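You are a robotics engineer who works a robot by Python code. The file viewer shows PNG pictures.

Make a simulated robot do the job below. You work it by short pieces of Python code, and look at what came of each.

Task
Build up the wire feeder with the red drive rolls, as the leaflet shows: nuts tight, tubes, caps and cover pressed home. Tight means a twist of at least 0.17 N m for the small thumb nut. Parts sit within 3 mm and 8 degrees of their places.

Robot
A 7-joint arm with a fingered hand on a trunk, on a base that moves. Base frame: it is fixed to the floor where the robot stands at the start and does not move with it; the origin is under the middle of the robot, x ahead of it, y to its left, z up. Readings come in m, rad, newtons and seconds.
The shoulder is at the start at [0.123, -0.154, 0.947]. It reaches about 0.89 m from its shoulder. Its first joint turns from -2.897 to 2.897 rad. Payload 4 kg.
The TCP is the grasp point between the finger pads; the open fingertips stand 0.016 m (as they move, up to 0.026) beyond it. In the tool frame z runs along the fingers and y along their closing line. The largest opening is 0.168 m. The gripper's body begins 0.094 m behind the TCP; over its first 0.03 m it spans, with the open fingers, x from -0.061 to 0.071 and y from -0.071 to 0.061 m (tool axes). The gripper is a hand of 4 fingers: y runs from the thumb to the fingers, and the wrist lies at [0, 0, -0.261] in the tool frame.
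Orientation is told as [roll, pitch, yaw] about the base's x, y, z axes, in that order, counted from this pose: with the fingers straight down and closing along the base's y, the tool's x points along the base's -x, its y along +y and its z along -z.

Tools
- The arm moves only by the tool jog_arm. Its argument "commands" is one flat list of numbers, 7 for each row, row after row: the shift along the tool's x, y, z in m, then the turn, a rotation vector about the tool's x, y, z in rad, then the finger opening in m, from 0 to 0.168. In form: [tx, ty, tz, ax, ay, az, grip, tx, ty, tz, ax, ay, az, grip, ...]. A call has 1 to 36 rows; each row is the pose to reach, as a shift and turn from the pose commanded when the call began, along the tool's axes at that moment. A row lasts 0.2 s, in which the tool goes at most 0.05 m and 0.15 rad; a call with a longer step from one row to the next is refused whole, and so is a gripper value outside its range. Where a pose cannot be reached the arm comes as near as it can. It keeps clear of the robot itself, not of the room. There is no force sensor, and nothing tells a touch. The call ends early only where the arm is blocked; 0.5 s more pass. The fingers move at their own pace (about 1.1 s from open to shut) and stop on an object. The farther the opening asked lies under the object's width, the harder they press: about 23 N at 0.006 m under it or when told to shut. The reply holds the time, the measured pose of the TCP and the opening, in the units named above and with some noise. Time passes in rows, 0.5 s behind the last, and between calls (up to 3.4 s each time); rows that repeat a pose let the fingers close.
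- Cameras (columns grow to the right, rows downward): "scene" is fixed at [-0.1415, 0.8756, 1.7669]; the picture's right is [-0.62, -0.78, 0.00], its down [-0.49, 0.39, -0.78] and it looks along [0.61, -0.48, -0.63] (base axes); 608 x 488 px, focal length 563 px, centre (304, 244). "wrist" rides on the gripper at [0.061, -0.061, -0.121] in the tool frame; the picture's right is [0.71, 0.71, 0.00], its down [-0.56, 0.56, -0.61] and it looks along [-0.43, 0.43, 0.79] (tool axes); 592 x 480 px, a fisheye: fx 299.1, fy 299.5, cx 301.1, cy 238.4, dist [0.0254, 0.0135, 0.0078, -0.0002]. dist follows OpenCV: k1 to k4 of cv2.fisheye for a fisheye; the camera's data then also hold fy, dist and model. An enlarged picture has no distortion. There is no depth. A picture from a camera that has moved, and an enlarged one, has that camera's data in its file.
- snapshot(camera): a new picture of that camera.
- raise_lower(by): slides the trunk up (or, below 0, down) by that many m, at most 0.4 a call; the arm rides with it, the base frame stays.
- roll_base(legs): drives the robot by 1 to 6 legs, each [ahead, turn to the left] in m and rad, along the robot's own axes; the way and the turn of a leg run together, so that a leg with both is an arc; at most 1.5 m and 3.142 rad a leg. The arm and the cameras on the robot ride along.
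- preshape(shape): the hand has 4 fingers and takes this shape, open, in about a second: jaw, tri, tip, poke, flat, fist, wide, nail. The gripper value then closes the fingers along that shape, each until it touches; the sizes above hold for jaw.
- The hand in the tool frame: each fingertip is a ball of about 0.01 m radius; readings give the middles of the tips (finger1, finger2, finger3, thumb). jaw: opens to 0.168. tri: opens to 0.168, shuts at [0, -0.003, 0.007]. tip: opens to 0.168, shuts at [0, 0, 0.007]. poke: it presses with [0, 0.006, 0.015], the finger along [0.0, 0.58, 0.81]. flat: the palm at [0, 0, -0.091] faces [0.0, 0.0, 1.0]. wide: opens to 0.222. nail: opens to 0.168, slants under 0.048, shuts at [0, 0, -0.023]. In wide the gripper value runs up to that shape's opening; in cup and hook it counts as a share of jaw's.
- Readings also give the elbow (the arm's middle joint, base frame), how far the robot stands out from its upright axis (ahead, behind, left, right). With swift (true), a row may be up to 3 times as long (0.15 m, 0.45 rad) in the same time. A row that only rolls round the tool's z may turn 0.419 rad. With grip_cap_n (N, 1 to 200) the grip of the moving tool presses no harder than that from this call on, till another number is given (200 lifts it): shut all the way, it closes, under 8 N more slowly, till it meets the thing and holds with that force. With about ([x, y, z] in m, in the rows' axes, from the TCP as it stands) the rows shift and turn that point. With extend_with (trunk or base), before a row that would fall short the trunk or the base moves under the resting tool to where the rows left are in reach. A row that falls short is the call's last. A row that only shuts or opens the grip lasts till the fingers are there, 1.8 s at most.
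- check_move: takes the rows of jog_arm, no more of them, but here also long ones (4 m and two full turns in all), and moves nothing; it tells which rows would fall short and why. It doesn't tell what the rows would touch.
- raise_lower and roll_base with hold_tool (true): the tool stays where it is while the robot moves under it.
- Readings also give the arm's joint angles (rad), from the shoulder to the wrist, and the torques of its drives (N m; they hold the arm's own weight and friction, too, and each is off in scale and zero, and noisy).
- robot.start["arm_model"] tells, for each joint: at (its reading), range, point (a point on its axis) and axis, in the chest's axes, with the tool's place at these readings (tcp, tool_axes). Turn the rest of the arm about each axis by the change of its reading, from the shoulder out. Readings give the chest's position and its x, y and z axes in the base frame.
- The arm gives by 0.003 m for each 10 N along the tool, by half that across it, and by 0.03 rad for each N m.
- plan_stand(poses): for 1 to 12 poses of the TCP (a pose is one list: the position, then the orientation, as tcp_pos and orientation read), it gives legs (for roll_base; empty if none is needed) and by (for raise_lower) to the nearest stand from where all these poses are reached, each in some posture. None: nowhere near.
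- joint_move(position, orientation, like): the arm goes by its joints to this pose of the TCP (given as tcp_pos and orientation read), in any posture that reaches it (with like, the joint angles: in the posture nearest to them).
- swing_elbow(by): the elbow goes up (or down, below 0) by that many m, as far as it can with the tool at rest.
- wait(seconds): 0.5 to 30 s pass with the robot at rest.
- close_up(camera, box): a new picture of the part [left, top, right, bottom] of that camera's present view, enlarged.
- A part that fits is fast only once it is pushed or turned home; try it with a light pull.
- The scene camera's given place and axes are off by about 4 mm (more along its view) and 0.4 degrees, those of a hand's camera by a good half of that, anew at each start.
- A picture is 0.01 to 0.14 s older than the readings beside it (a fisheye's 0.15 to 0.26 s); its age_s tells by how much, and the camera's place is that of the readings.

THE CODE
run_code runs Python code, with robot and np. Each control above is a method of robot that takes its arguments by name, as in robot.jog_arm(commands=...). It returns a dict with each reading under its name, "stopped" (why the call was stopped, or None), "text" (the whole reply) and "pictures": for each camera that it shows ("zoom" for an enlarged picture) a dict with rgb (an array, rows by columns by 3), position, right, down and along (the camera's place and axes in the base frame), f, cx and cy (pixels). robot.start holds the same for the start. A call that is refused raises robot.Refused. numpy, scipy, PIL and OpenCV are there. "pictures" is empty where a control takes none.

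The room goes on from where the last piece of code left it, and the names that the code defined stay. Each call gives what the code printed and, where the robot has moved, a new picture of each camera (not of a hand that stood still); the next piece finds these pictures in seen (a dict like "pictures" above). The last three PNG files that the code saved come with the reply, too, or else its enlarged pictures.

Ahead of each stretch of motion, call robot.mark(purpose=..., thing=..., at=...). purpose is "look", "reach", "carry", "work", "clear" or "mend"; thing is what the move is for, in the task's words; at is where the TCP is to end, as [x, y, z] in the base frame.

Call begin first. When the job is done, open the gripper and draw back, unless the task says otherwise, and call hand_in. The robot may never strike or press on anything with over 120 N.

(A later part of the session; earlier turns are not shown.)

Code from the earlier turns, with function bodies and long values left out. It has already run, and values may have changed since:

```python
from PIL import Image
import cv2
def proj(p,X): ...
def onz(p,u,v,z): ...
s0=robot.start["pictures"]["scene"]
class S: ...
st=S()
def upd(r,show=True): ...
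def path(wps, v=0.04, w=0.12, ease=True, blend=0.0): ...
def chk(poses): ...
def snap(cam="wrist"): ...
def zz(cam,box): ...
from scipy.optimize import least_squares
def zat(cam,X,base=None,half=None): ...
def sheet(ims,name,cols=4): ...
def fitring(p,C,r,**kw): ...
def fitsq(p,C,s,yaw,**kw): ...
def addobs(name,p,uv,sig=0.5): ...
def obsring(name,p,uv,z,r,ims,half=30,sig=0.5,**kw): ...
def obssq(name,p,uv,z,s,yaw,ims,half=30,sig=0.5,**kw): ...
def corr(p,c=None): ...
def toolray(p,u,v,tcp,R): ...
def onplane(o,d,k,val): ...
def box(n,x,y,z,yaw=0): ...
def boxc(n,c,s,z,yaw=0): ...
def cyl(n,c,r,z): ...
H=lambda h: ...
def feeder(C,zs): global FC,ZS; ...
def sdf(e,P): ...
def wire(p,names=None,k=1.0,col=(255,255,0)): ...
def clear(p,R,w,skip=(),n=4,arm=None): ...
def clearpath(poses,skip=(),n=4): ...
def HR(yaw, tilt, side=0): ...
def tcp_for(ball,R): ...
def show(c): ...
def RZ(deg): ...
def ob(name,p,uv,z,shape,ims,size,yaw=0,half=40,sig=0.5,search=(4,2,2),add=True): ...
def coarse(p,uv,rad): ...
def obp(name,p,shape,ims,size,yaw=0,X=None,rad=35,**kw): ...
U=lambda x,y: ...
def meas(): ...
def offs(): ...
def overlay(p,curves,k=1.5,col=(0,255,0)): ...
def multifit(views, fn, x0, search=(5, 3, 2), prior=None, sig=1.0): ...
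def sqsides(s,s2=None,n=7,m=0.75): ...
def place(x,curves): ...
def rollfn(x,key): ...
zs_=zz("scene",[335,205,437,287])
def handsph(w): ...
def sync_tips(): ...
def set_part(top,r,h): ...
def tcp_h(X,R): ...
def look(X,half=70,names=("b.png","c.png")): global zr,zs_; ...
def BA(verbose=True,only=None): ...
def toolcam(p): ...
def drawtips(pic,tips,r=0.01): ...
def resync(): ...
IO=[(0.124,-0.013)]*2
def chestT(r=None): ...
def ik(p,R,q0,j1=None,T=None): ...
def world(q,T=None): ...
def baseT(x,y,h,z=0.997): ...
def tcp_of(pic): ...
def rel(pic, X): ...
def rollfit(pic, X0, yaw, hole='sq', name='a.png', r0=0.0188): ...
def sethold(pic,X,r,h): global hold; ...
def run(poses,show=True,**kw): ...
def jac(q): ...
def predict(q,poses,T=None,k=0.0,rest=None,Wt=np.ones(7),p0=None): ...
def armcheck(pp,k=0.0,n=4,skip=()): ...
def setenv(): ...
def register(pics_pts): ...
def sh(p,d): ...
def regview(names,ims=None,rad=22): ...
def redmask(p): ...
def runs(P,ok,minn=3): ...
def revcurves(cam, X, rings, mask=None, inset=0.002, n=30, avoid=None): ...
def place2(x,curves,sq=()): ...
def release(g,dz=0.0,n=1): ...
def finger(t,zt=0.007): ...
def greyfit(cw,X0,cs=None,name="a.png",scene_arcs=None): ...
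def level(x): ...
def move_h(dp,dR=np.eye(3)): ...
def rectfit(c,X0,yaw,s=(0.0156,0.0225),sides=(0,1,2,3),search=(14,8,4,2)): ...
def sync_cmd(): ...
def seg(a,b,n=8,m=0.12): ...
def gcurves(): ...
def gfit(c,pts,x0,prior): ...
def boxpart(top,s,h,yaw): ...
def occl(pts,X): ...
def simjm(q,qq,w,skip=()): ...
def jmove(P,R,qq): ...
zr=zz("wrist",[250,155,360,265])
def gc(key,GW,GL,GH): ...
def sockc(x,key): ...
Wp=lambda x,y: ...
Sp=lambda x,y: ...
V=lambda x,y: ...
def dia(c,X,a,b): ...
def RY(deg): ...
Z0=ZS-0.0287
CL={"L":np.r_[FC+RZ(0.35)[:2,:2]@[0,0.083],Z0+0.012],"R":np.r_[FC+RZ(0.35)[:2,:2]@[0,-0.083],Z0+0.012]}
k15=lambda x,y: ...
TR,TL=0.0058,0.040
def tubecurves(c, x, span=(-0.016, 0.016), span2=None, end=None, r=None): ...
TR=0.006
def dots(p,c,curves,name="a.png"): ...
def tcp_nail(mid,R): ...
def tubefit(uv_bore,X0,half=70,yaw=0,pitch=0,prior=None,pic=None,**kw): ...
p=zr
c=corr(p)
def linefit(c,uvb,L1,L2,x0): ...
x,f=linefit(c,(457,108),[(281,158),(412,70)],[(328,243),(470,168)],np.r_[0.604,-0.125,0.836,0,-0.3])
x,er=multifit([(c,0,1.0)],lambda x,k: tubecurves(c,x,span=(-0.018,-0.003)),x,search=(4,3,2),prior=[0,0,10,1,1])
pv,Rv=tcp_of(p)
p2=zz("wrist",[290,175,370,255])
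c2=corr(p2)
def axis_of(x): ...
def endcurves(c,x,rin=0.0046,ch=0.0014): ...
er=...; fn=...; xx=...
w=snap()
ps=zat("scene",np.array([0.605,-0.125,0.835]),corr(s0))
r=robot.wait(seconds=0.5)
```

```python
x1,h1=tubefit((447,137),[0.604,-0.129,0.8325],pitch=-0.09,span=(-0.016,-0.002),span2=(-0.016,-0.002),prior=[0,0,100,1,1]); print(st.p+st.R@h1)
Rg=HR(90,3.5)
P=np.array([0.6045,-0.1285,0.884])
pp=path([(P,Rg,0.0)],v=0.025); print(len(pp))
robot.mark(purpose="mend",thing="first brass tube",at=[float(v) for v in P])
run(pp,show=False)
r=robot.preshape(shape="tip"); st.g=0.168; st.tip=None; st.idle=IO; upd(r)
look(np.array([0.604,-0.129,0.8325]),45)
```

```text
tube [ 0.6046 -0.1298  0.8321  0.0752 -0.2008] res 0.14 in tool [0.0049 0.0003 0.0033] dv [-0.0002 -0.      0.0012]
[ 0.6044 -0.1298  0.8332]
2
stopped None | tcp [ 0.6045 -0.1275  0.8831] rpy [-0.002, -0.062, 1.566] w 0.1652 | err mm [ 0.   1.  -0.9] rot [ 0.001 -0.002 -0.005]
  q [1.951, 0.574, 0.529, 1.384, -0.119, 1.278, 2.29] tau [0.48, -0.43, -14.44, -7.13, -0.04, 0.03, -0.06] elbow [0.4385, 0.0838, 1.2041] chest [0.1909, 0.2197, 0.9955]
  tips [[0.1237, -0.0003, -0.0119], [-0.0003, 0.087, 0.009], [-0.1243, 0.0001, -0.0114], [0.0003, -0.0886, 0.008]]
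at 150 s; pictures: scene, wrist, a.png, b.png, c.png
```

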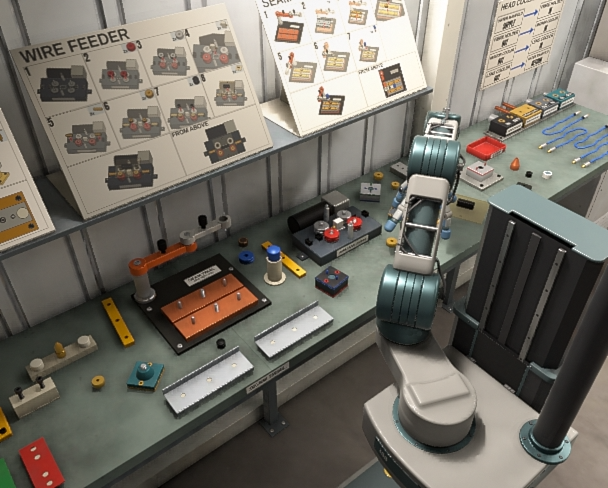

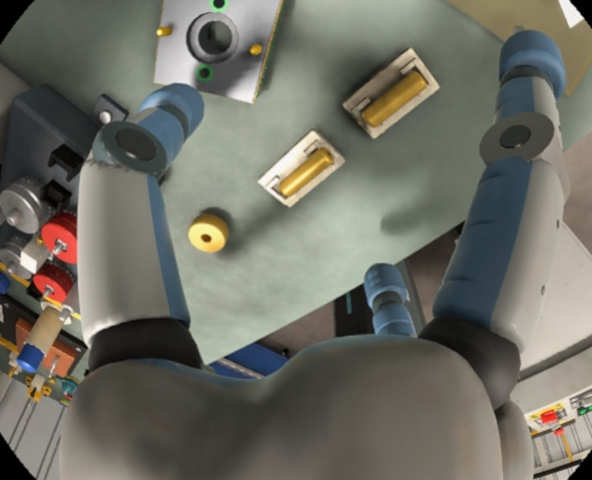

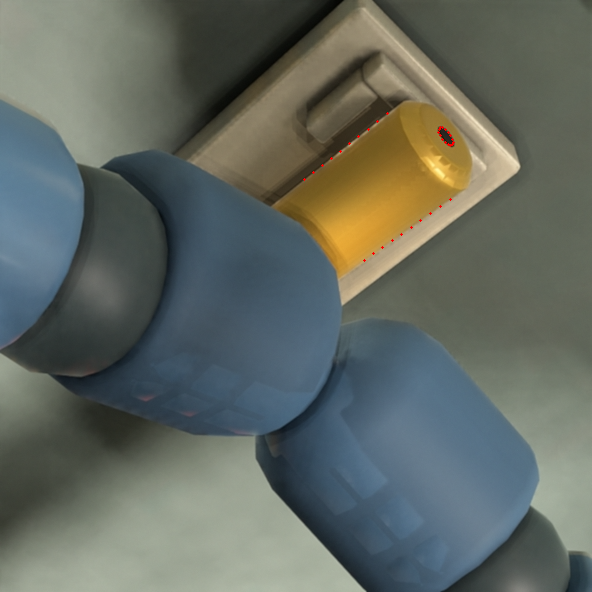

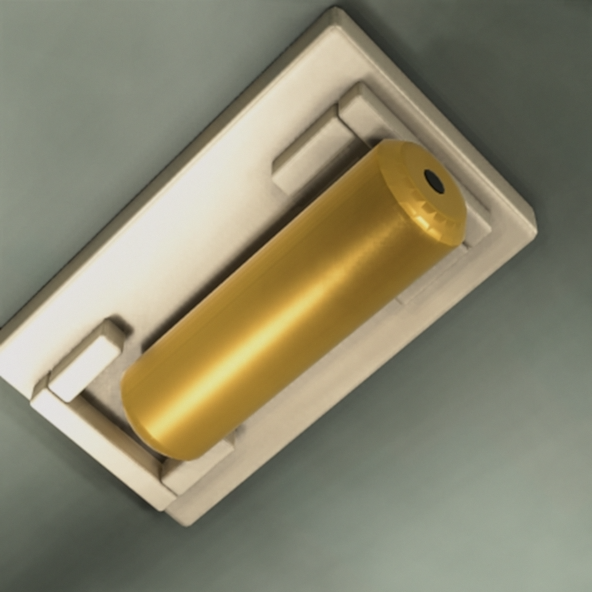

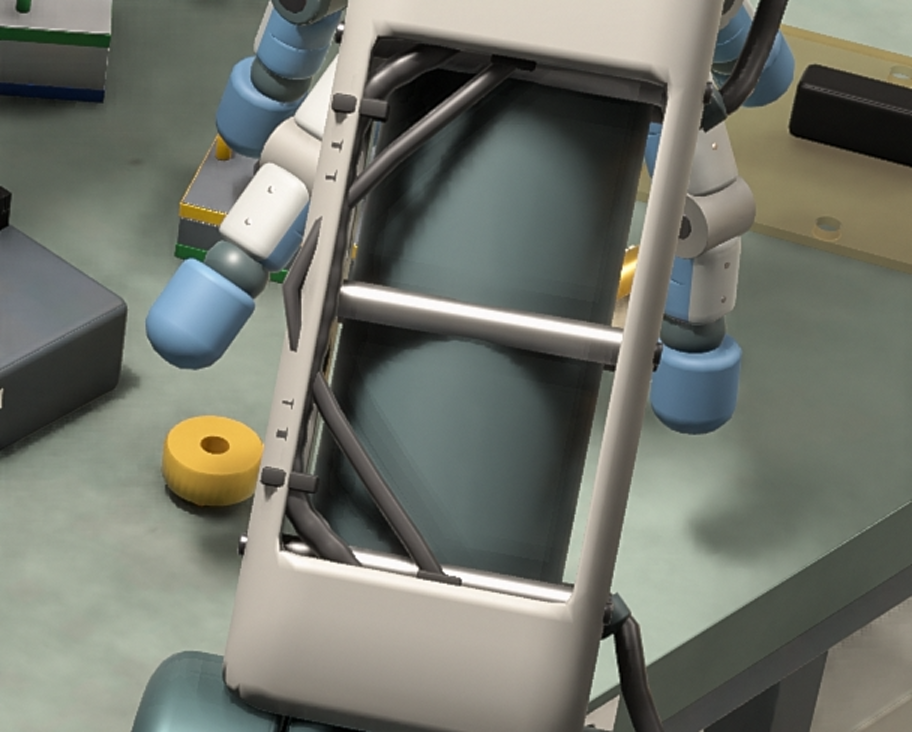

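```python
pA=zr; cA=corr(pA)
def full(c,x):
    ax=axis_of(x); v=c["position"]-x[:3]; e=np.sign(v@ax); v=v-(v@ax)*ax; v/=np.linalg.norm(v); n=np.cross(ax,v)
    t2=np.linspace(-1.1,1.1,14)
    far=x[:3]-e*(TL/2-0.0014)*ax+TR*(np.outer(np.cos(t2),v)+np.outer(np.sin(t2),n))
    return tubecurves(c,x,span=(-0.017,0.017))+[far]
x,h=tubefit((434,181),[0.6045,-0.129,0.8325],pitch=-0.09,prior=[0,0,100,1,1]); print(st.p+st.R@h)
x,er=multifit([(cA,0,1.0)],lambda x,k: full(cA,x),x,search=(5,3,2),prior=[0,0,100,1,1]); print(x,er)
dots(pA,cA,full(cA,x))
p3=zz("wrist",[300,125,350,175]); Image.fromarray(p3["rgb"]).save("b.png")
p4=zz("wrist",[255,160,305,210]); Image.fromarray(p4["rgb"]).save("c.png")
```

```text
tube [ 0.6047 -0.1294  0.8326  0.0614 -0.1997] res 0.15 in tool [ 0.005  -0.0002  0.05  ] dv [-0.     -0.001   0.0012]
[ 0.6047 -0.1304  0.8338]
[ 0.6047 -0.1289  0.8327  0.0437 -0.1482] 0.21486971339252592
at 150 s; pictures: a.png, b.png, c.png
```

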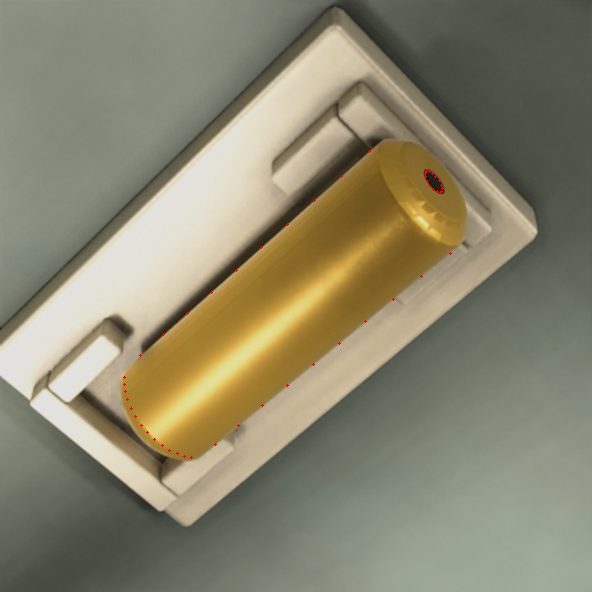

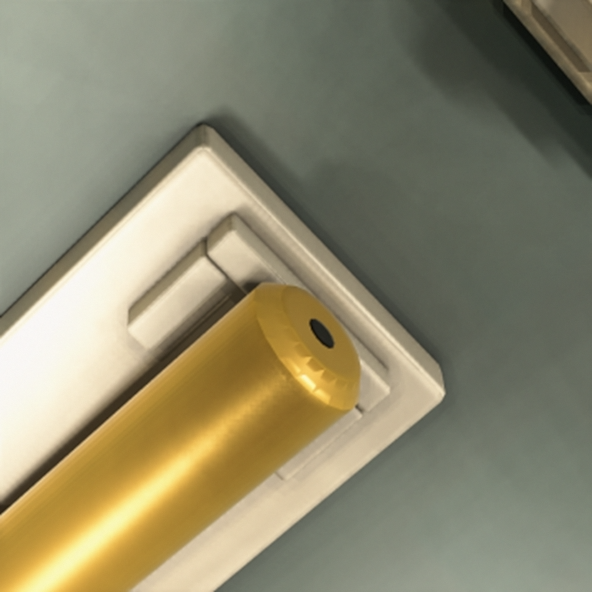

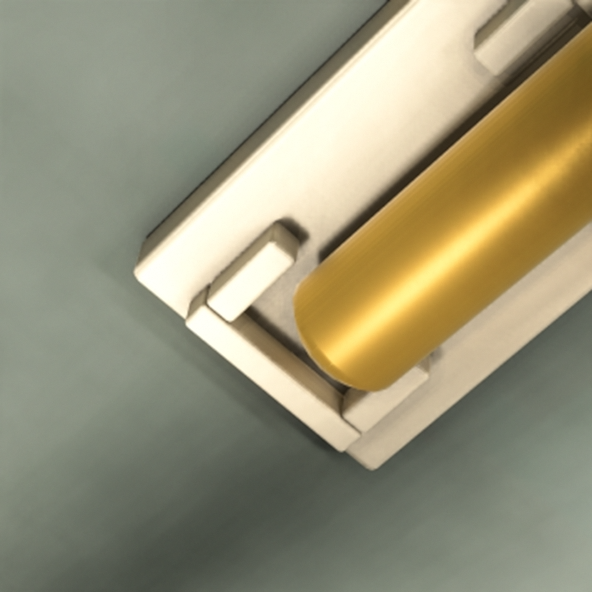

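```python
XT=np.array([0.6047,-0.1290,0.8333])
Rg=HR(92.5,0); Pg=tcp_for([0.6047,-0.1287,0.8358],Rg); print(Pg)
print(CL)
st.idle=[(0.112,-0.003)]*2
best=[]
for lean in (13,14,15,16):
  for tl in (8,8.5,9.5,10.5):
    Rp=RY(-lean)@RZ(0.35)@HR(90,tl)
    Pp=CL["R"]+[0,0,0.002]-Rp@np.array([0,0,0.011])
    print(lean,tl,show(clear(Pp,Rp,0.011,("tube1",),5)))
```

```text
[ 0.6047 -0.1287  0.8428]
{'L': array([0.728 , 0.1396, 0.866 ]), 'R': array([ 0.729 , -0.0264,  0.866 ])}
13 8 clipo2/f2 2.1 block/f2 3.0 clipi2/f2 3.2 D1/idle3 9.9 ygp2/idle1 10.2
13 8.5 clipo2/f2 2.1 block/f2 3.0 clipi2/f2 3.3 ygp2/idle1 9.7 D1/idle3 10.5
13 9.5 clipo2/f2 2.0 block/f2 2.9 clipi2/f2 3.3 ygp2/idle1 8.8 rollD2/f2 11.2
13 10.5 clipo2/f2 2.0 block/f2 2.9 clipi2/f2 3.4 ygp2/idle1 8.0 rollD2/f2 11.3
14 8 clipo2/f2 2.1 block/f2 2.6 clipi2/f2 3.2 D1/idle3 9.5 guide/idle3 10.2
14 8.5 clipo2/f2 2.1 block/f2 2.6 clipi2/f2 3.2 ygp2/idle1 9.7 D1/idle3 10.2
14 9.5 clipo2/f2 2.0 block/f2 2.6 clipi2/f2 3.3 ygp2/idle1 8.8 rollD2/f2 11.2
14 10.5 clipo2/f2 1.9 block/f2 2.6 clipi2/f2 3.3 ygp2/idle1 8.0 rollD2/f2 11.3
15 8 clipo2/f2 2.1 block/f2 2.3 clipi2/f2 3.2 D1/idle3 9.2 guide/idle3 10.1
15 8.5 clipo2/f2 2.0 block/f2 2.2 clipi2/f2 3.2 ygp2/idle1 9.7 D1/idle3 9.8
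15 9.5 clipo2/f2 2.0 block/f2 2.2 clipi2/f2 3.3 ygp2/idle1 8.8 rollD2/f2 11.2
15 10.5 clipo2/f2 1.9 block/f2 2.2 clipi2/f2 3.3 ygp2/idle1 8.0 rollD2/f2 11.3
16 8 block/f2 1.9 clipo2/f2 2.0 clipi2/f2 3.1 D1/idle3 8.8 guide/idle3 10.0
16 8.5 block/f2 1.9 clipo2/f2 2.0 clipi2/f2 3.2 D1/idle3 9.5 ygp2/idle1 9.7
16 9.5 block/f2 1.9 clipo2/f2 1.9 clipi2/f2 3.2 ygp2/idle1 8.8 D1/idle3 10.9
16 10.5 block/f2 1.9 clipo2/f2 1.9 clipi2/f2 3.3 ygp2/idle1 8.1 rollD2/f2 11.3
at 150 s; pictures: none, as the robot has not moved
```

```python
st.idle=IO
pp=path([(Pg+[0,0,0.032],Rg,0.03,0.0022),(Pg+[0,0,0.016],Rg,0.02,0.01),(Pg,Rg,0.02,0.008)])
print([(float(np.round(p[2],4)),round(float(g),3)) for p,R,g in pp]); print(show(clearpath(pp,("tube1",),5)))
pp=pp+[(Pg,Rg,0.02)]+[(Pg,Rg,0.0)]*3
robot.mark(purpose="mend",thing="first brass tube",at=[float(v) for v in Pg])
t0=st.last["clock"]; run(pp,grip_cap_n=3); print(len(pp),st.last["clock"]-t0)
look(XT,60)
```

```text
[(0.8829, 0.152), (0.8808, 0.12), (0.8787, 0.088), (0.8765, 0.056), (0.8729, 0.029), (0.8631, 0.023), (0.8545, 0.02), (0.8467, 0.02), (0.8428, 0.02)]
tray1/thumb 2.7 bench/f2 5.9 yg/thumb 8.8 nutA/idle3 15.9 ygp2/thumb 18.2
stopped None | tcp [ 0.6055 -0.129   0.8432] rpy [0.0, 0.0, 1.612] w 0.0071 | err mm [ 0.8 -0.3  0.4] rot [ 0.     0.    -0.002]
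  q [1.902, 0.6, 0.545, 1.501, 0.0, 1.094, 2.155] tau [0.91, 0.06, -12.9, -6.22, 0.07, 0.03, -0.01] elbow [0.4454, 0.0906, 1.202] chest [0.1908, 0.2198, 0.9955]
  tips [[0.1181, 0.0002, -0.0071], [0.0002, 0.0159, 0.0068], [-0.1175, -0.0005, -0.0072], [-0.0008, -0.0144, 0.0077]]
13 3.3999999999999773
at 153 s; pictures: scene, wrist, b.png, c.png
```

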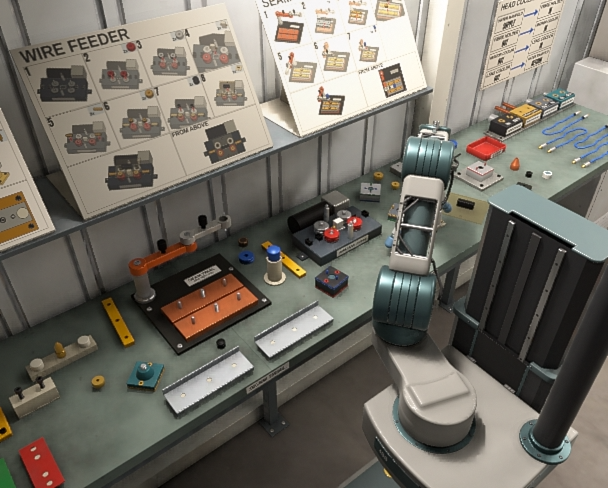

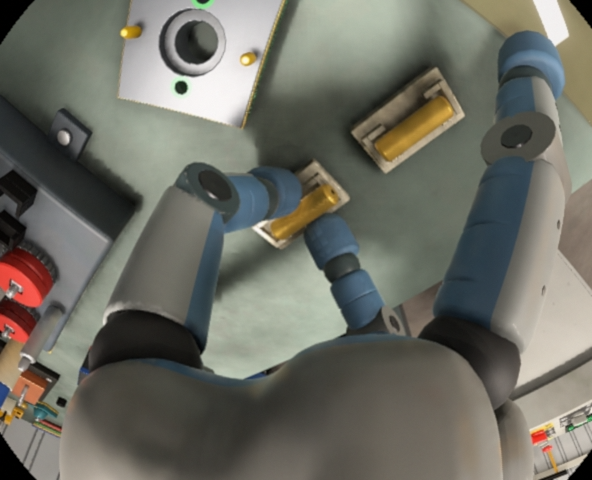

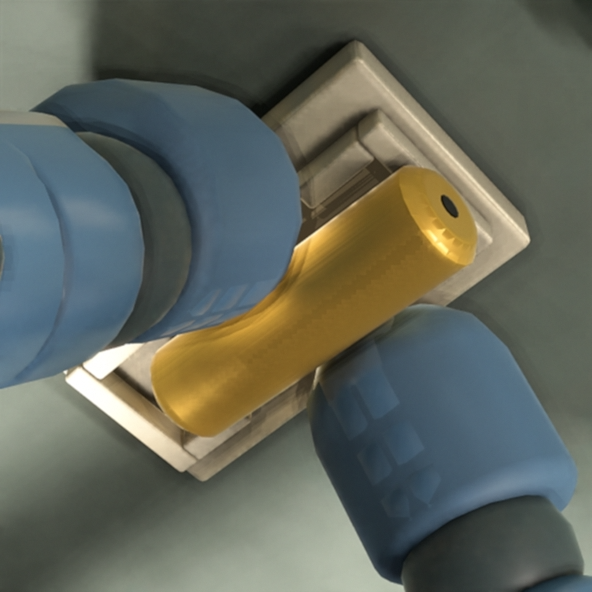

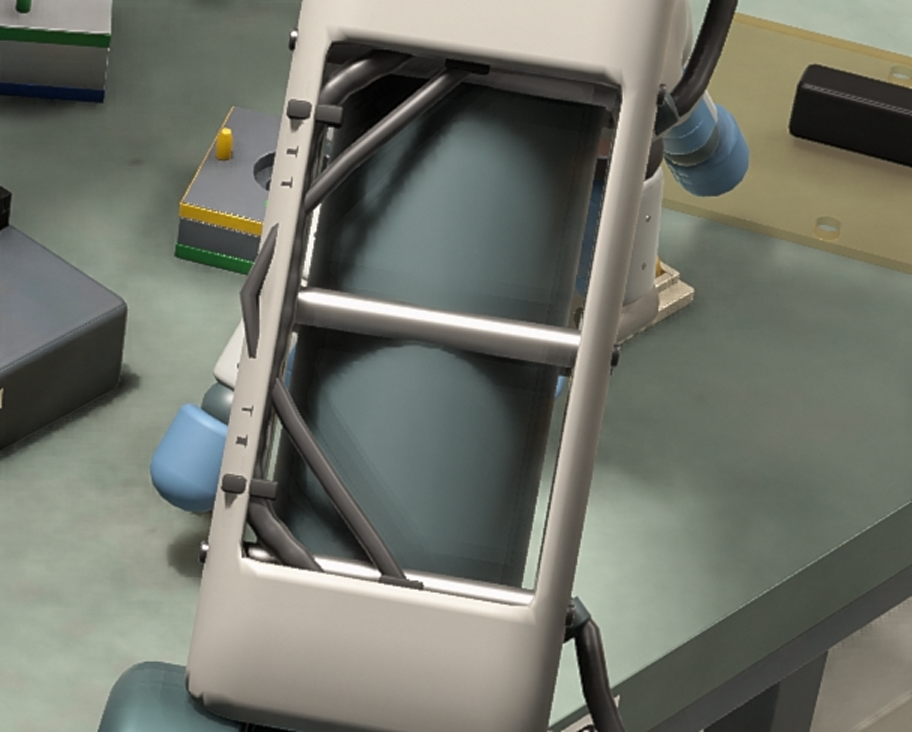

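```python
def tubefit2(uv_bore,X0,yaw,pitch,pic=None,sp1=(-0.017,-0.008),sp2=(0.008,0.017),name="a.png"):
    p=pic if pic is not None else zr; c=corr(p); X0=np.array(X0,float)
    x=np.r_[X0,yaw,pitch]; ax=axis_of(x); e=np.sign((c["position"]-X0)@ax)
    B=np.ravel(onz(c,uv_bore[0],uv_bore[1],(X0+e*TL/2*ax)[2])); x[:3]=B-e*TL/2*ax
    def fn(x,k):
        a=tubecurves(c,x,span=sp1); b=tubecurves(c,x,span=(0.012,0.017)); f=full(c,x)[-1]
        return a+[f]
    x,er=multifit([(c,0,1.0)],fn,x,search=(8,5,3,2),prior=[0,0,100,1,1])
    pv,Rv=tcp_of(p); dots(p,c,fn(x,0),name); h=Rv.T@(x[:3]-pv)
    print("tube",x,"res",round(er,2),"in tool",h,"axis",Rv.T@axis_of(x),"dv",st.p-pv); return x,h
x,h=tubefit2((450,206),XT,0.044,-0.148)
pp=[(Pg+[0,0,d],Rg,0.0) for d in (0.002,0.007,0.012)]
robot.mark(purpose="carry",thing="first brass tube",at=[float(v) for v in pp[-1][0]])
t0=st.last["clock"]; run(pp); print(len(pp),st.last["clock"]-t0)
look(XT+[0,0,0.012],60)
```

```text
tube [ 0.6039 -0.1295  0.8337  0.0352 -0.1189] res 0.25 in tool [0.0004 0.0008 0.009 ] axis [-0.9928 -0.0072  0.1197] dv [-0.      0.0003  0.0001]
stopped None | tcp [ 0.603  -0.1281  0.8545] rpy [0.002, 0.0, 1.612] w 0.0068 | err mm [-1.7  0.6 -0.3] rot [-0.     0.002 -0.002]
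  q [1.902, 0.599, 0.527, 1.487, 0.0, 1.127, 2.155] tau [0.93, -0.93, -13.89, -7.45, 0.09, 0.05, -0.03] elbow [0.4468, 0.0932, 1.2036] chest [0.1909, 0.2197, 0.9954]
  tips [[0.1106, -0.0001, -0.0025], [0.0009, 0.0154, 0.0067], [-0.1123, 0.0008, -0.0029], [0.0001, -0.0119, 0.007]]
3 1.1000000000000227
at 154 s; pictures: scene, wrist, a.png, b.png, c.png
```

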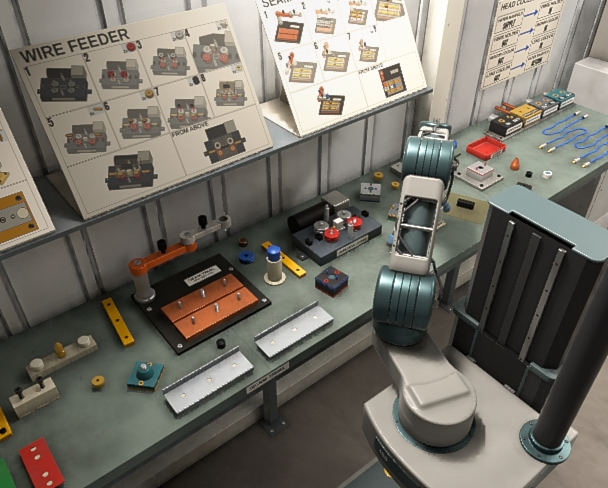

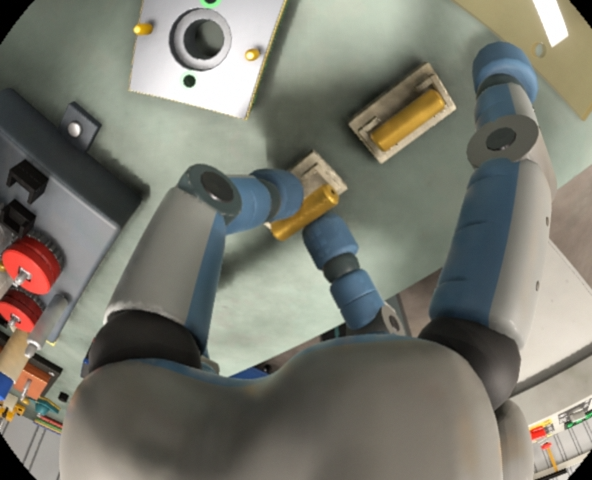

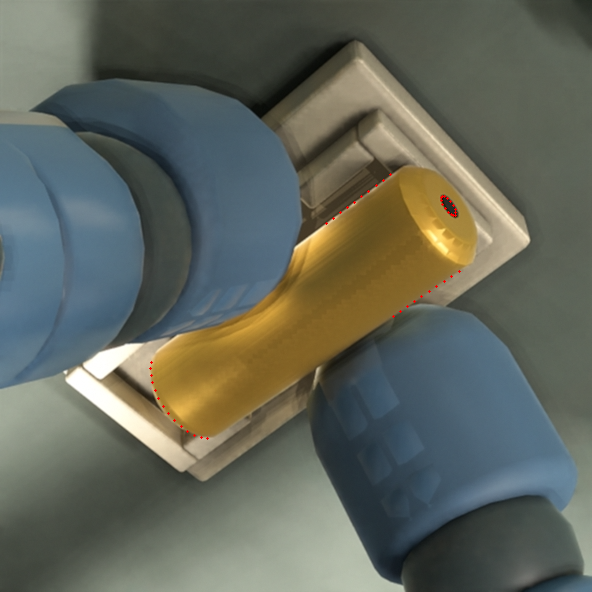

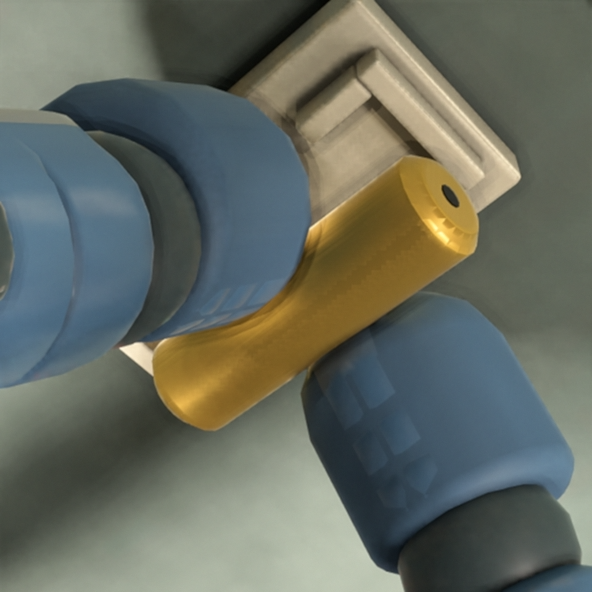

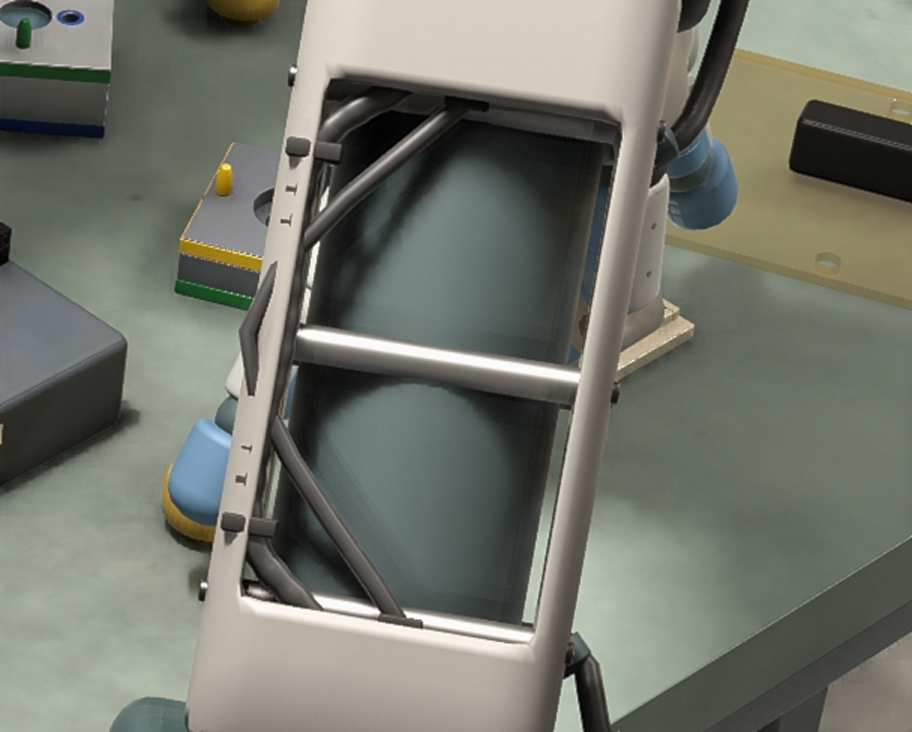

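```python
x2,h2=tubefit2((451,196),XT+[0,0,0.012],0.04,-0.125); print("creep mm",np.round((h2-h)*1e3,2))
hold=h2.copy(); hold[2]=0.0095; sync_tips(); st.held=0.008
axT=tcp_of(zr)[1].T@axis_of(x2)
def tubepart(h,ax):
    u=np.cross(ax,[0,1,0]); u/=np.linalg.norm(u); v=np.cross(ax,u)
    st.part=np.array([h+ax*s+TR*(np.cos(t)*u+np.sin(t)*v) for s in np.linspace(-0.02,0.02,9) for t in np.linspace(0,2*np.pi,8,endpoint=False)])
tubepart(hold,axT)
Rp=RY(-14.5)@RZ(0.35)@HR(90,7.5); print(Rp@axT)
Ph=tcp_h(CL["R"]+[0,0,0.012],Rp)
wps=[(st.p+[0.003,0.0,0.035],Rg,0,0.025),(tcp_h([0.66,-0.085,0.912],RY(-6)@HR(91,5)),RY(-6)@HR(91,5),0,0.035),(tcp_h(CL["R"]+[-0.004,-0.002,0.042],Rp),Rp,0,0.035),(Ph,Rp,0,0.018)]
pp=path(wps,w=0.1,blend=0.7); print(len(pp),[np.round(p,3).tolist() for p,R,g in pp])
print(show(clearpath(pp,("tube1",),7))); qs=armcheck(pp,skip=("tube1",)); chk(pp)
```

```text
tube [ 0.6022 -0.1284  0.8423  0.0161 -0.0679] res 0.31 in tool [-0.0005  0.0018  0.0104] axis [-0.9972 -0.0287  0.0684] dv [0.0006 0.0001 0.0021]
creep mm [-0.9   0.99  1.38]
[0.0063 0.9978 0.0661]
9 [[0.606, -0.129, 0.867], [0.613, -0.124, 0.888], [0.632, -0.109, 0.904], [0.656, -0.09, 0.917], [0.681, -0.069, 0.92], [0.706, -0.046, 0.919], [0.723, -0.032, 0.912], [0.727, -0.029, 0.896], [0.728, -0.028, 0.887]]
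clipo2/part 4.2 clipi2/f2 5.7 rollD2/part 7.8 rollP2/part 7.9 block/f2 11.7 nutA/idle3 15.5 pinF/idle3 15.6
end q [ 1.87  0.54  0.51  1.45 -0.57  1.05  2.79] j5 at [ 0.5948 -0.0455  1.1614] clipo2/part 4.2 clipi2/f2 5.7 rollD2/part 7.8 rollP2/part 7.9
9 rows: every row is in reach
fingertips at the last pose, as now bent (base frame): [[0.732, -0.138, 0.877], [0.715, -0.027, 0.877], [0.723, 0.083, 0.904], [0.742, -0.027, 0.884]]
at 154 s; pictures: scene, wrist, a.png
```

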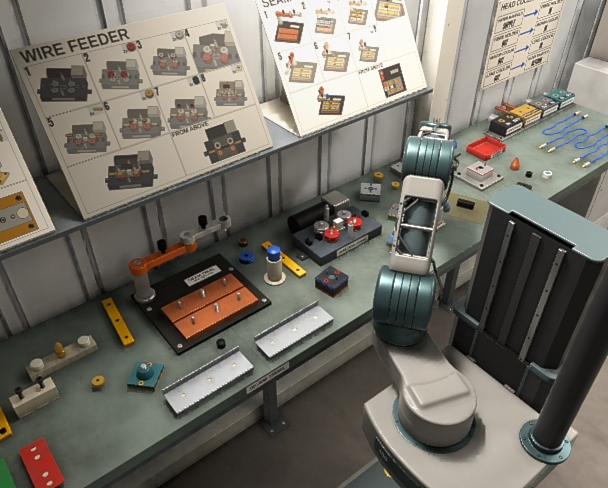

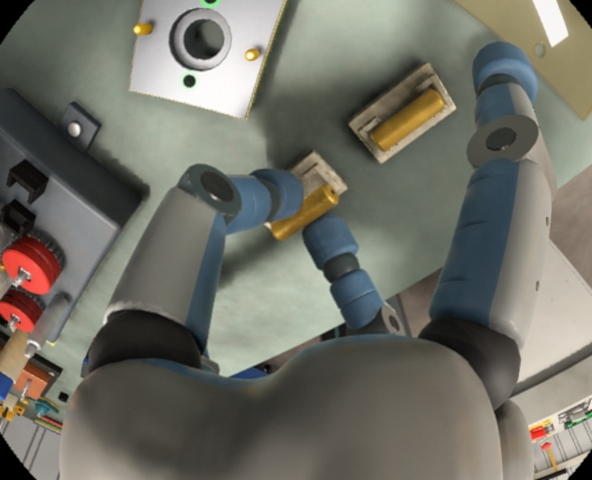

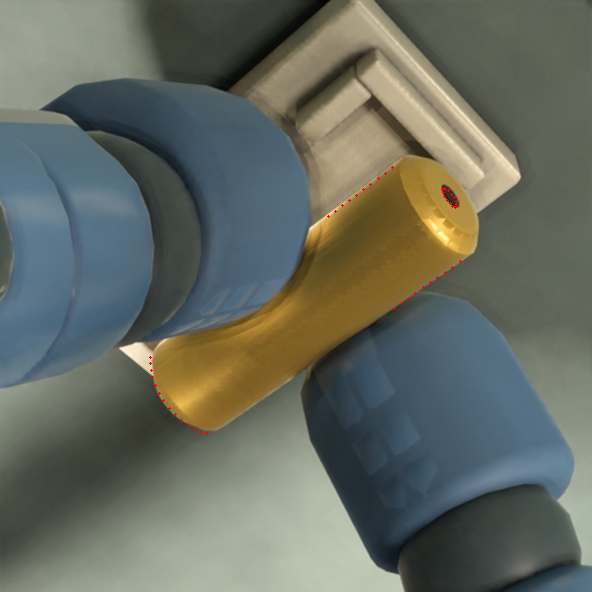

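```python
hold=np.array([0.0,0.0012,0.009]); axT=np.array([-0.993,-0.01,0.115]); axT/=np.linalg.norm(axT); tubepart(hold,axT)
Rp=RY(-14.5)@RZ(0.35)@HR(90,7.0); print(Rp@axT)
Ph=tcp_h(CL["R"]+[0,0,0.012],Rp)
wps=[(st.p+[0.003,0.0,0.035],Rg,0,0.025),(tcp_h([0.66,-0.085,0.912],RY(-6)@HR(91,5)),RY(-6)@HR(91,5),0,0.035),(tcp_h(CL["R"]+[-0.004,-0.002,0.042],Rp),Rp,0,0.035),(Ph,Rp,0,0.016)]
pp=path(wps,w=0.1,blend=0.7); print(len(pp),show(clearpath(pp,("tube1",),7)))
robot.mark(purpose="carry",thing="first brass tube",at=[float(v) for v in Ph])
run(pp)
look(CL["R"]+[0,0,0.006],70)
```

```text
[0.002  1.     0.0076]
9 clipo2/f2 4.4 clipi2/f2 5.1 rollD2/part 7.3 rollP2/part 7.8 block/f2 11.2 pinF/idle3 14.5 D1/idle3 14.8
stopped None | tcp [ 0.7285 -0.0276  0.8867] rpy [-0.255, -0.114, 1.607] w 0.0069 | err mm [ 0.5 -0.2 -0.2] rot [-0.003 -0.    -0.   ]
  q [1.836, 0.567, 0.51, 1.449, -0.55, 1.038, 2.772] tau [0.03, 0.07, -14.33, -7.26, -0.27, -0.48, -0.06] elbow [0.4552, 0.1148, 1.2077] chest [0.1909, 0.2197, 0.9955]
  tips [[0.1106, -0.0001, -0.0025], [0.0009, 0.0154, 0.0067], [-0.1123, 0.0008, -0.0029], [0.0001, -0.0119, 0.007]]
at 156 s; pictures: scene, wrist, b.png, c.png
```

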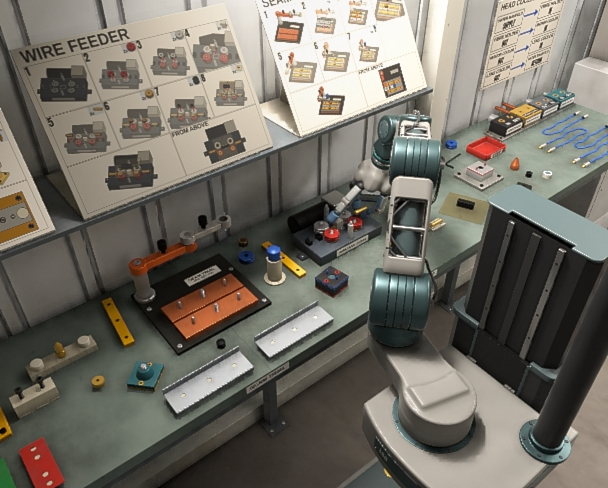

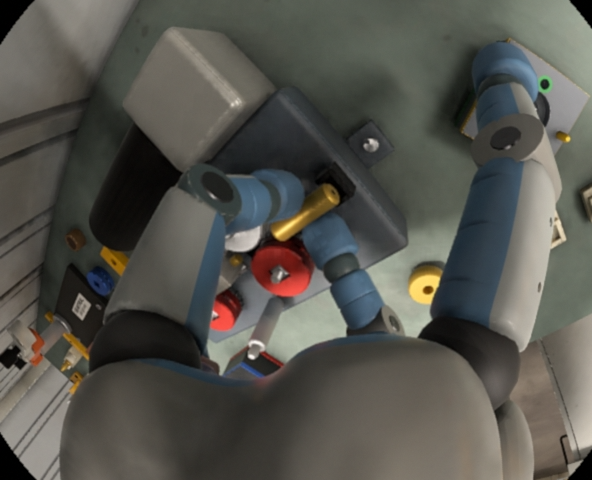

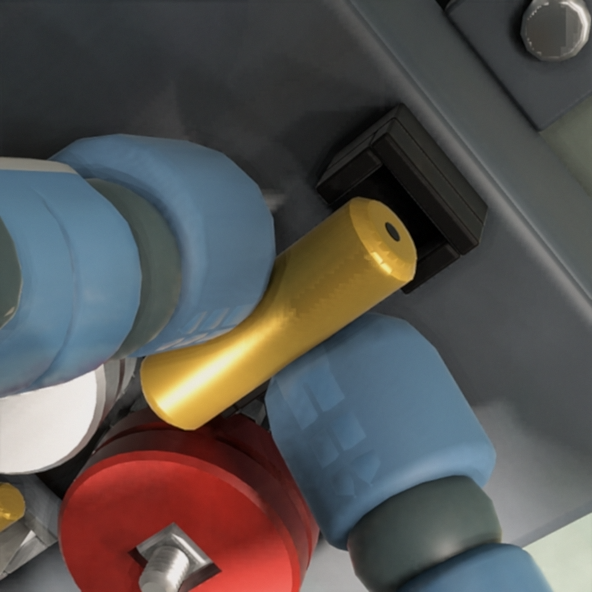

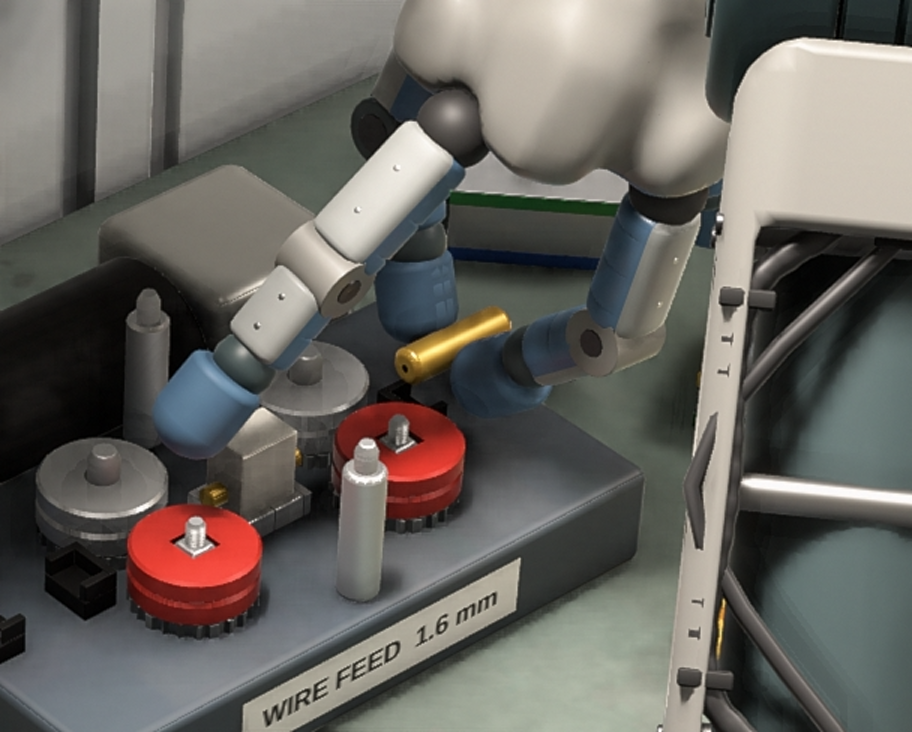

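```python
d=regview(["D2","PF"]) if False else None
pw=zr; cw=corr(pw); ps=zs_; cs=corr(ps)
pc=zz("wrist",[308,153,364,209]); cc=corr(pc)
g=(np.clip((pc["rgb"]/255.0)**0.5*1.5,0,1)*255).astype(np.uint8)
Image.fromarray(cv2.resize(g,None,fx=1.5,fy=1.5,interpolation=cv2.INTER_CUBIC)).save("b.png")
x0=np.r_[st.p+st.R@hold,0,0]
B1=np.ravel(onz(cw,392,231,x0[2])); B2=np.ravel(onz(cs,404/1.5,369/1.5,x0[2])); print(B1,B2,x0)
xw,hw=tubefit2((392,231),x0[:3],0,0)
def fs(x,k):
    if k==0: return tubecurves(cw,x,span=(-0.017,-0.008))+[full(cw,x)[-1]]
    return tubecurves(cs,x,span=(-0.016,0.017),span2=(0.006,0.017))
print("scene bore of wrist fit",proj(cs,xw[:3]+0.02*axis_of(xw))*1.5)
ims=[]; d=regview(["D2","PF"],ims)
```

```text
[ 0.7307 -0.046   0.878 ] [ 0.7302 -0.0063  0.878 ] [ 0.729  -0.0264  0.878   0.      0.    ]
tube [ 0.7306 -0.0256  0.8774 -0.0091  0.0146] res 0.23 in tool [0.0006 0.0007 0.0083] axis [-0.9937 -0.0193  0.1102] dv [-0.0012 -0.0014  0.0012]
scene bore of wrist fit [[400.912  369.6518]]
shift mm [ 0.08 -0.45  1.03] res px [0.3, 0.3]
at 156 s; pictures: b.png, a.png
```

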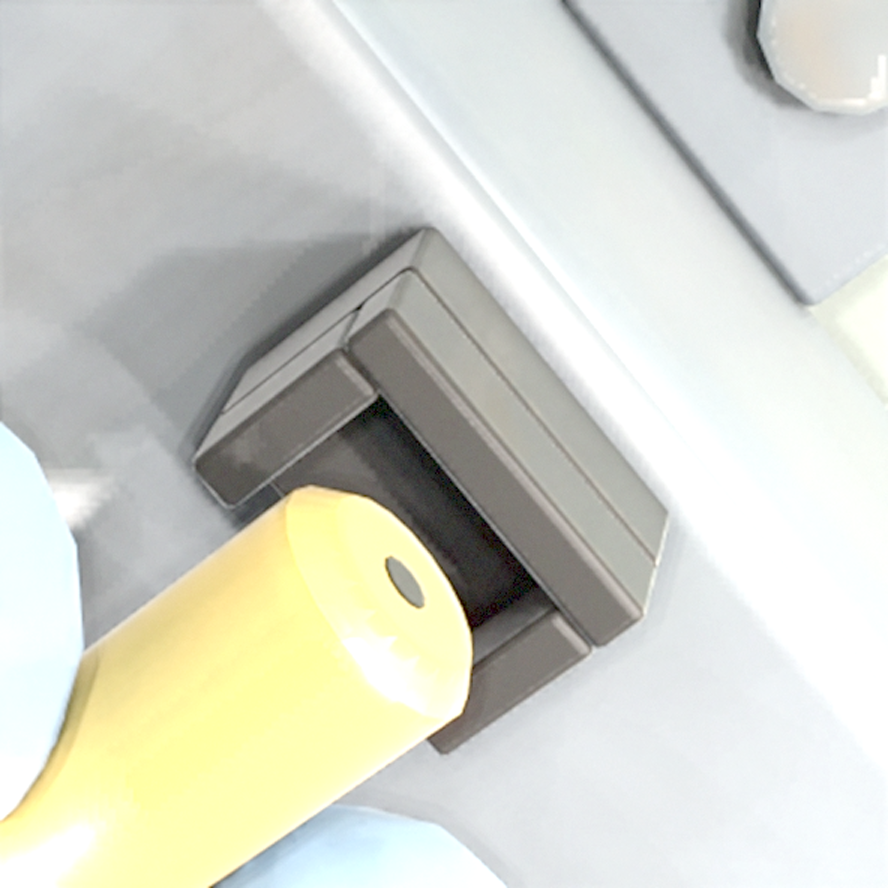

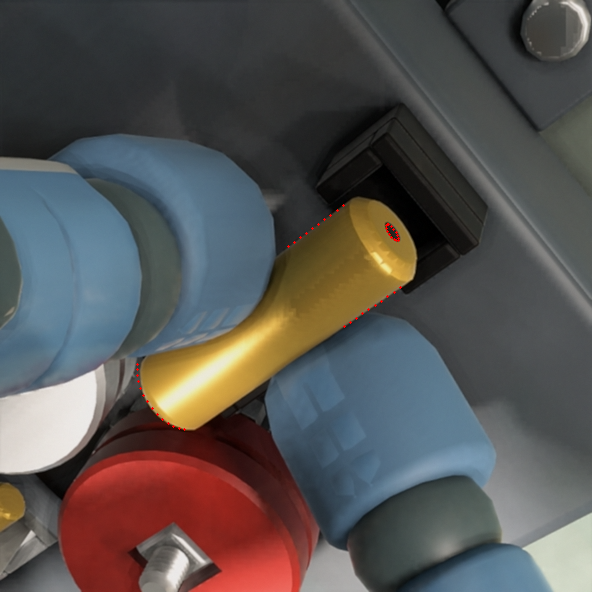

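```python
c_=sh(cc,d)
def O(u,v,z): return np.ravel(onz(c_,u/1.5-0.17,v/1.5-0.17,z))
b1=O(428,228,Z0); b2=O(668,515,Z0); print("bottom",b1,b2)
for nm,uv,b in (("seam1",(413,269),b1),("top1",(390,307),b1),("seam2",(656,565),b2),("top2",(643,613),b2)):
    zs=np.linspace(0.85,0.875,251); e=[np.linalg.norm(O(*uv,z)[:2]-b[:2]) for z in zs]; print(nm,zs[np.argmin(e)],min(e))
for z in (0.866,0.867):
    print(z,O(379,393,z),O(558,610,z),O(229,508,z),O(193,463,z),O(445,753,z))
cw_=sh(cw,d)
def fs(x,k):
    if k==0: return tubecurves(cw_,x,span=(-0.017,-0.008))+[full(cw_,x)[-1]]
    return tubecurves(cs,x,span=(-0.016,0.017),span2=(0.006,0.017))
xs,er=multifit([(cw_,0,1.0),(cs,1,1.0)],fs,np.r_[xw[:3]+d,xw[3:]],search=(4,3,2),prior=[0,0,10,1,1]); print(xs,er, xs[:3]-0.02*axis_of(xs))
dots(ps,cs,fs(xs,1))
```

```text
bottom [ 0.7385 -0.049   0.854 ] [ 0.7201 -0.0493  0.854 ]
seam1 0.8599 0.00027257413345384225
top1 0.8656 0.00014641467902256583
seam2 0.8603 6.606455494514012e-05
top2 0.8661 5.6349409338148317e-05
0.866 [ 0.7356 -0.0462  0.866 ] [ 0.7224 -0.0462  0.866 ] [ 0.7356 -0.037   0.866 ] [ 0.7383 -0.037   0.866 ] [ 0.7198 -0.0373  0.866 ]
0.867 [ 0.7358 -0.0466  0.867 ] [ 0.7227 -0.0466  0.867 ] [ 0.7358 -0.0374  0.867 ] [ 0.7385 -0.0375  0.867 ] [ 0.72   -0.0377  0.867 ]
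[ 0.7303 -0.0259  0.8782  0.0105  0.0184] 0.4004175014775546 [ 0.7306 -0.0459  0.8778]
at 156 s; pictures: a.png
```

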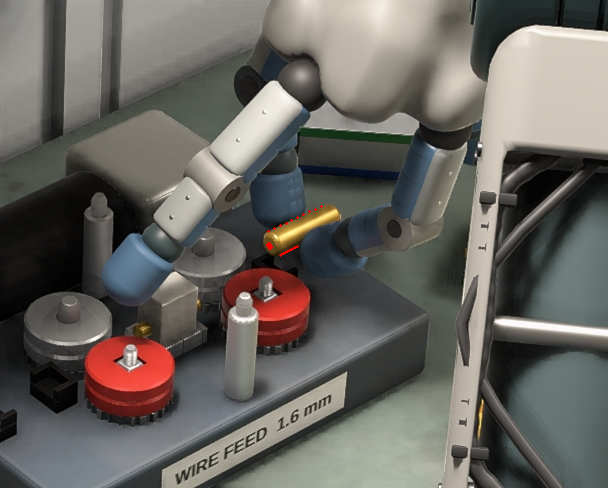

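```python
P1_=st.p+[-0.0013,0.0003,-0.004]; P2_=st.p+[-0.0013,0.0003,-0.0122]
pp=[(P1_+[0,0,0.002],st.R,0),(P1_+[0,0,-0.002],st.R,0),(P2_+[0,0,0.002],st.R,0),(P2_,st.R,0)]
print(show(clearpath(pp,("tube1",),5)))
robot.mark(purpose="carry",thing="first brass tube",at=[float(v) for v in P2_])
run(pp)
look(CL["R"],70)
```

```text
clipi2/part -4.3 clipo2/part -3.7 block/f2 -1.0 D1/idle3 5.6 rollD2/part 5.9
stopped None | tcp [ 0.7271 -0.0269  0.8767] rpy [-0.255, -0.113, 1.607] w 0.0075 | err mm [0.4 0.2 2. ] rot [-0.004 -0.    -0.   ]
  q [1.824, 0.581, 0.515, 1.478, -0.52, 1.009, 2.735] tau [0.16, -0.02, -13.47, -6.18, -0.16, -0.22, -0.08] elbow [0.4581, 0.1183, 1.2075] chest [0.1909, 0.2198, 0.9955]
  tips [[0.1106, -0.0001, -0.0025], [-0.0002, 0.0132, 0.0062], [-0.1123, 0.0008, -0.0029], [-0.0005, -0.0132, 0.0072]]
at 158 s; pictures: scene, wrist, b.png, c.png
```

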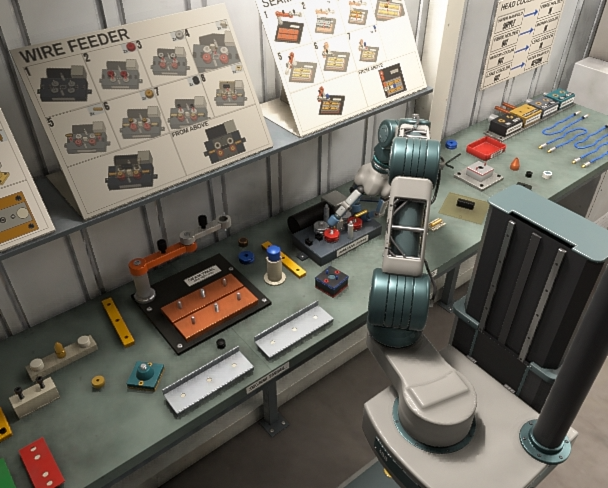

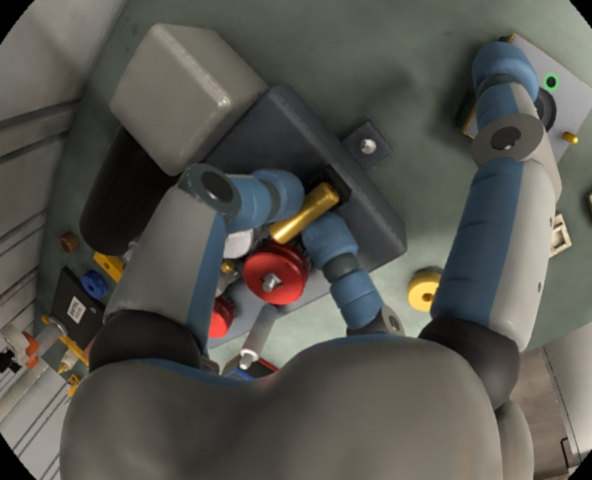

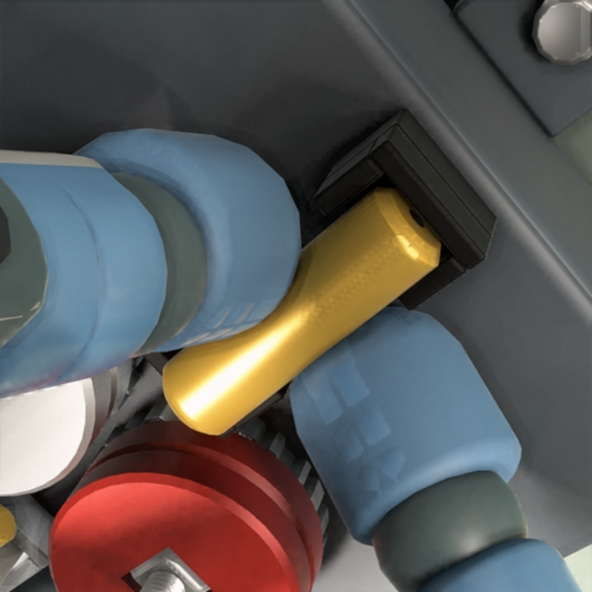

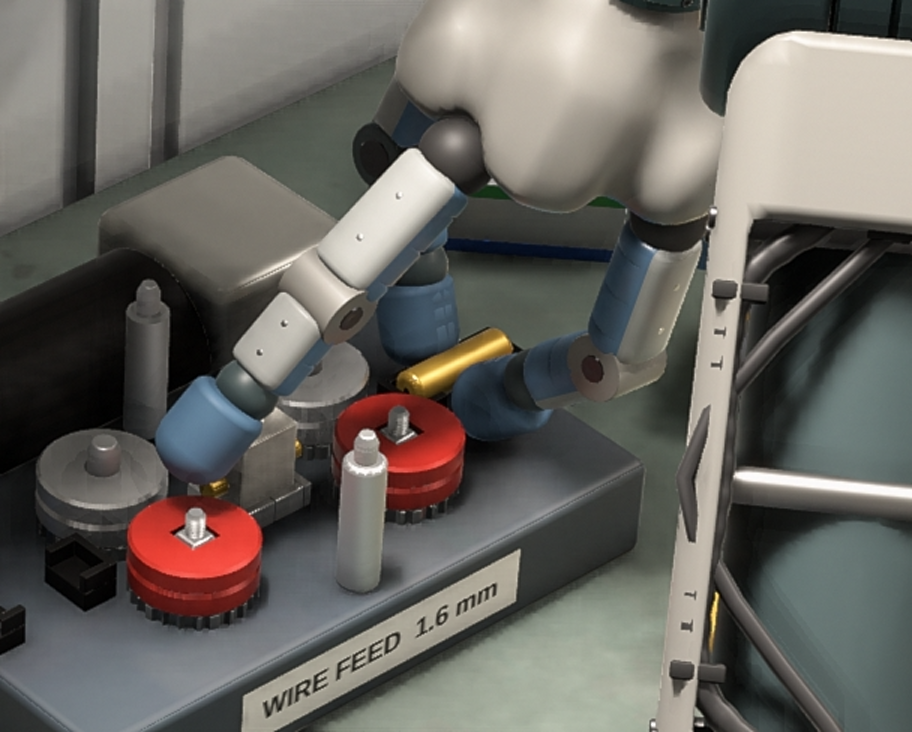

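```python
pw=zr; cw=corr(pw); ps=zs_; cs=corr(ps)
d=regview(["D2","PF"]); cw_=sh(cw,d)
def fs(x,k):
    if k==0: return tubecurves(cw_,x,span=(-0.016,-0.009))[:2]+[tubecurves(cw_,x,span=(0.011,0.017))[1],full(cw_,x)[-1]]
    return [tubecurves(cs,x,span=(-0.016,0.017),span2=(0.008,0.016))[i] for i in (0,1)]
xs,er=multifit([(cw_,0,1.0),(cs,1,1.0)],fs,np.r_[0.729,-0.0256,0.867,0,0.01],search=(8,5,3,2),prior=[0,0,10,1,1]); print(xs,er, xs[:3]-0.02*axis_of(xs), xs[:3]+0.02*axis_of(xs))
dots(ps,cs,fs(xs,1)+[tubecurves(cs,xs)[2]],"a.png"); dots(pw,cw_,fs(xs,0)+[tubecurves(cw_,xs)[2]],"b.png")
im=np.array(Image.open("a.png")); Image.fromarray(cv2.resize(im[190:300,240:370],None,fx=6,fy=6,interpolation=cv2.INTER_CUBIC)).save("a.png")
```

```text
shift mm [ 0.03 -0.08  1.85] res px [0.1, 0.1]
[ 0.7279 -0.0241  0.8678  0.0447  0.0489] 0.3107689215536428 [ 0.7288 -0.0441  0.8669] [ 0.727  -0.0041  0.8688]
at 158 s; pictures: b.png, a.png
```

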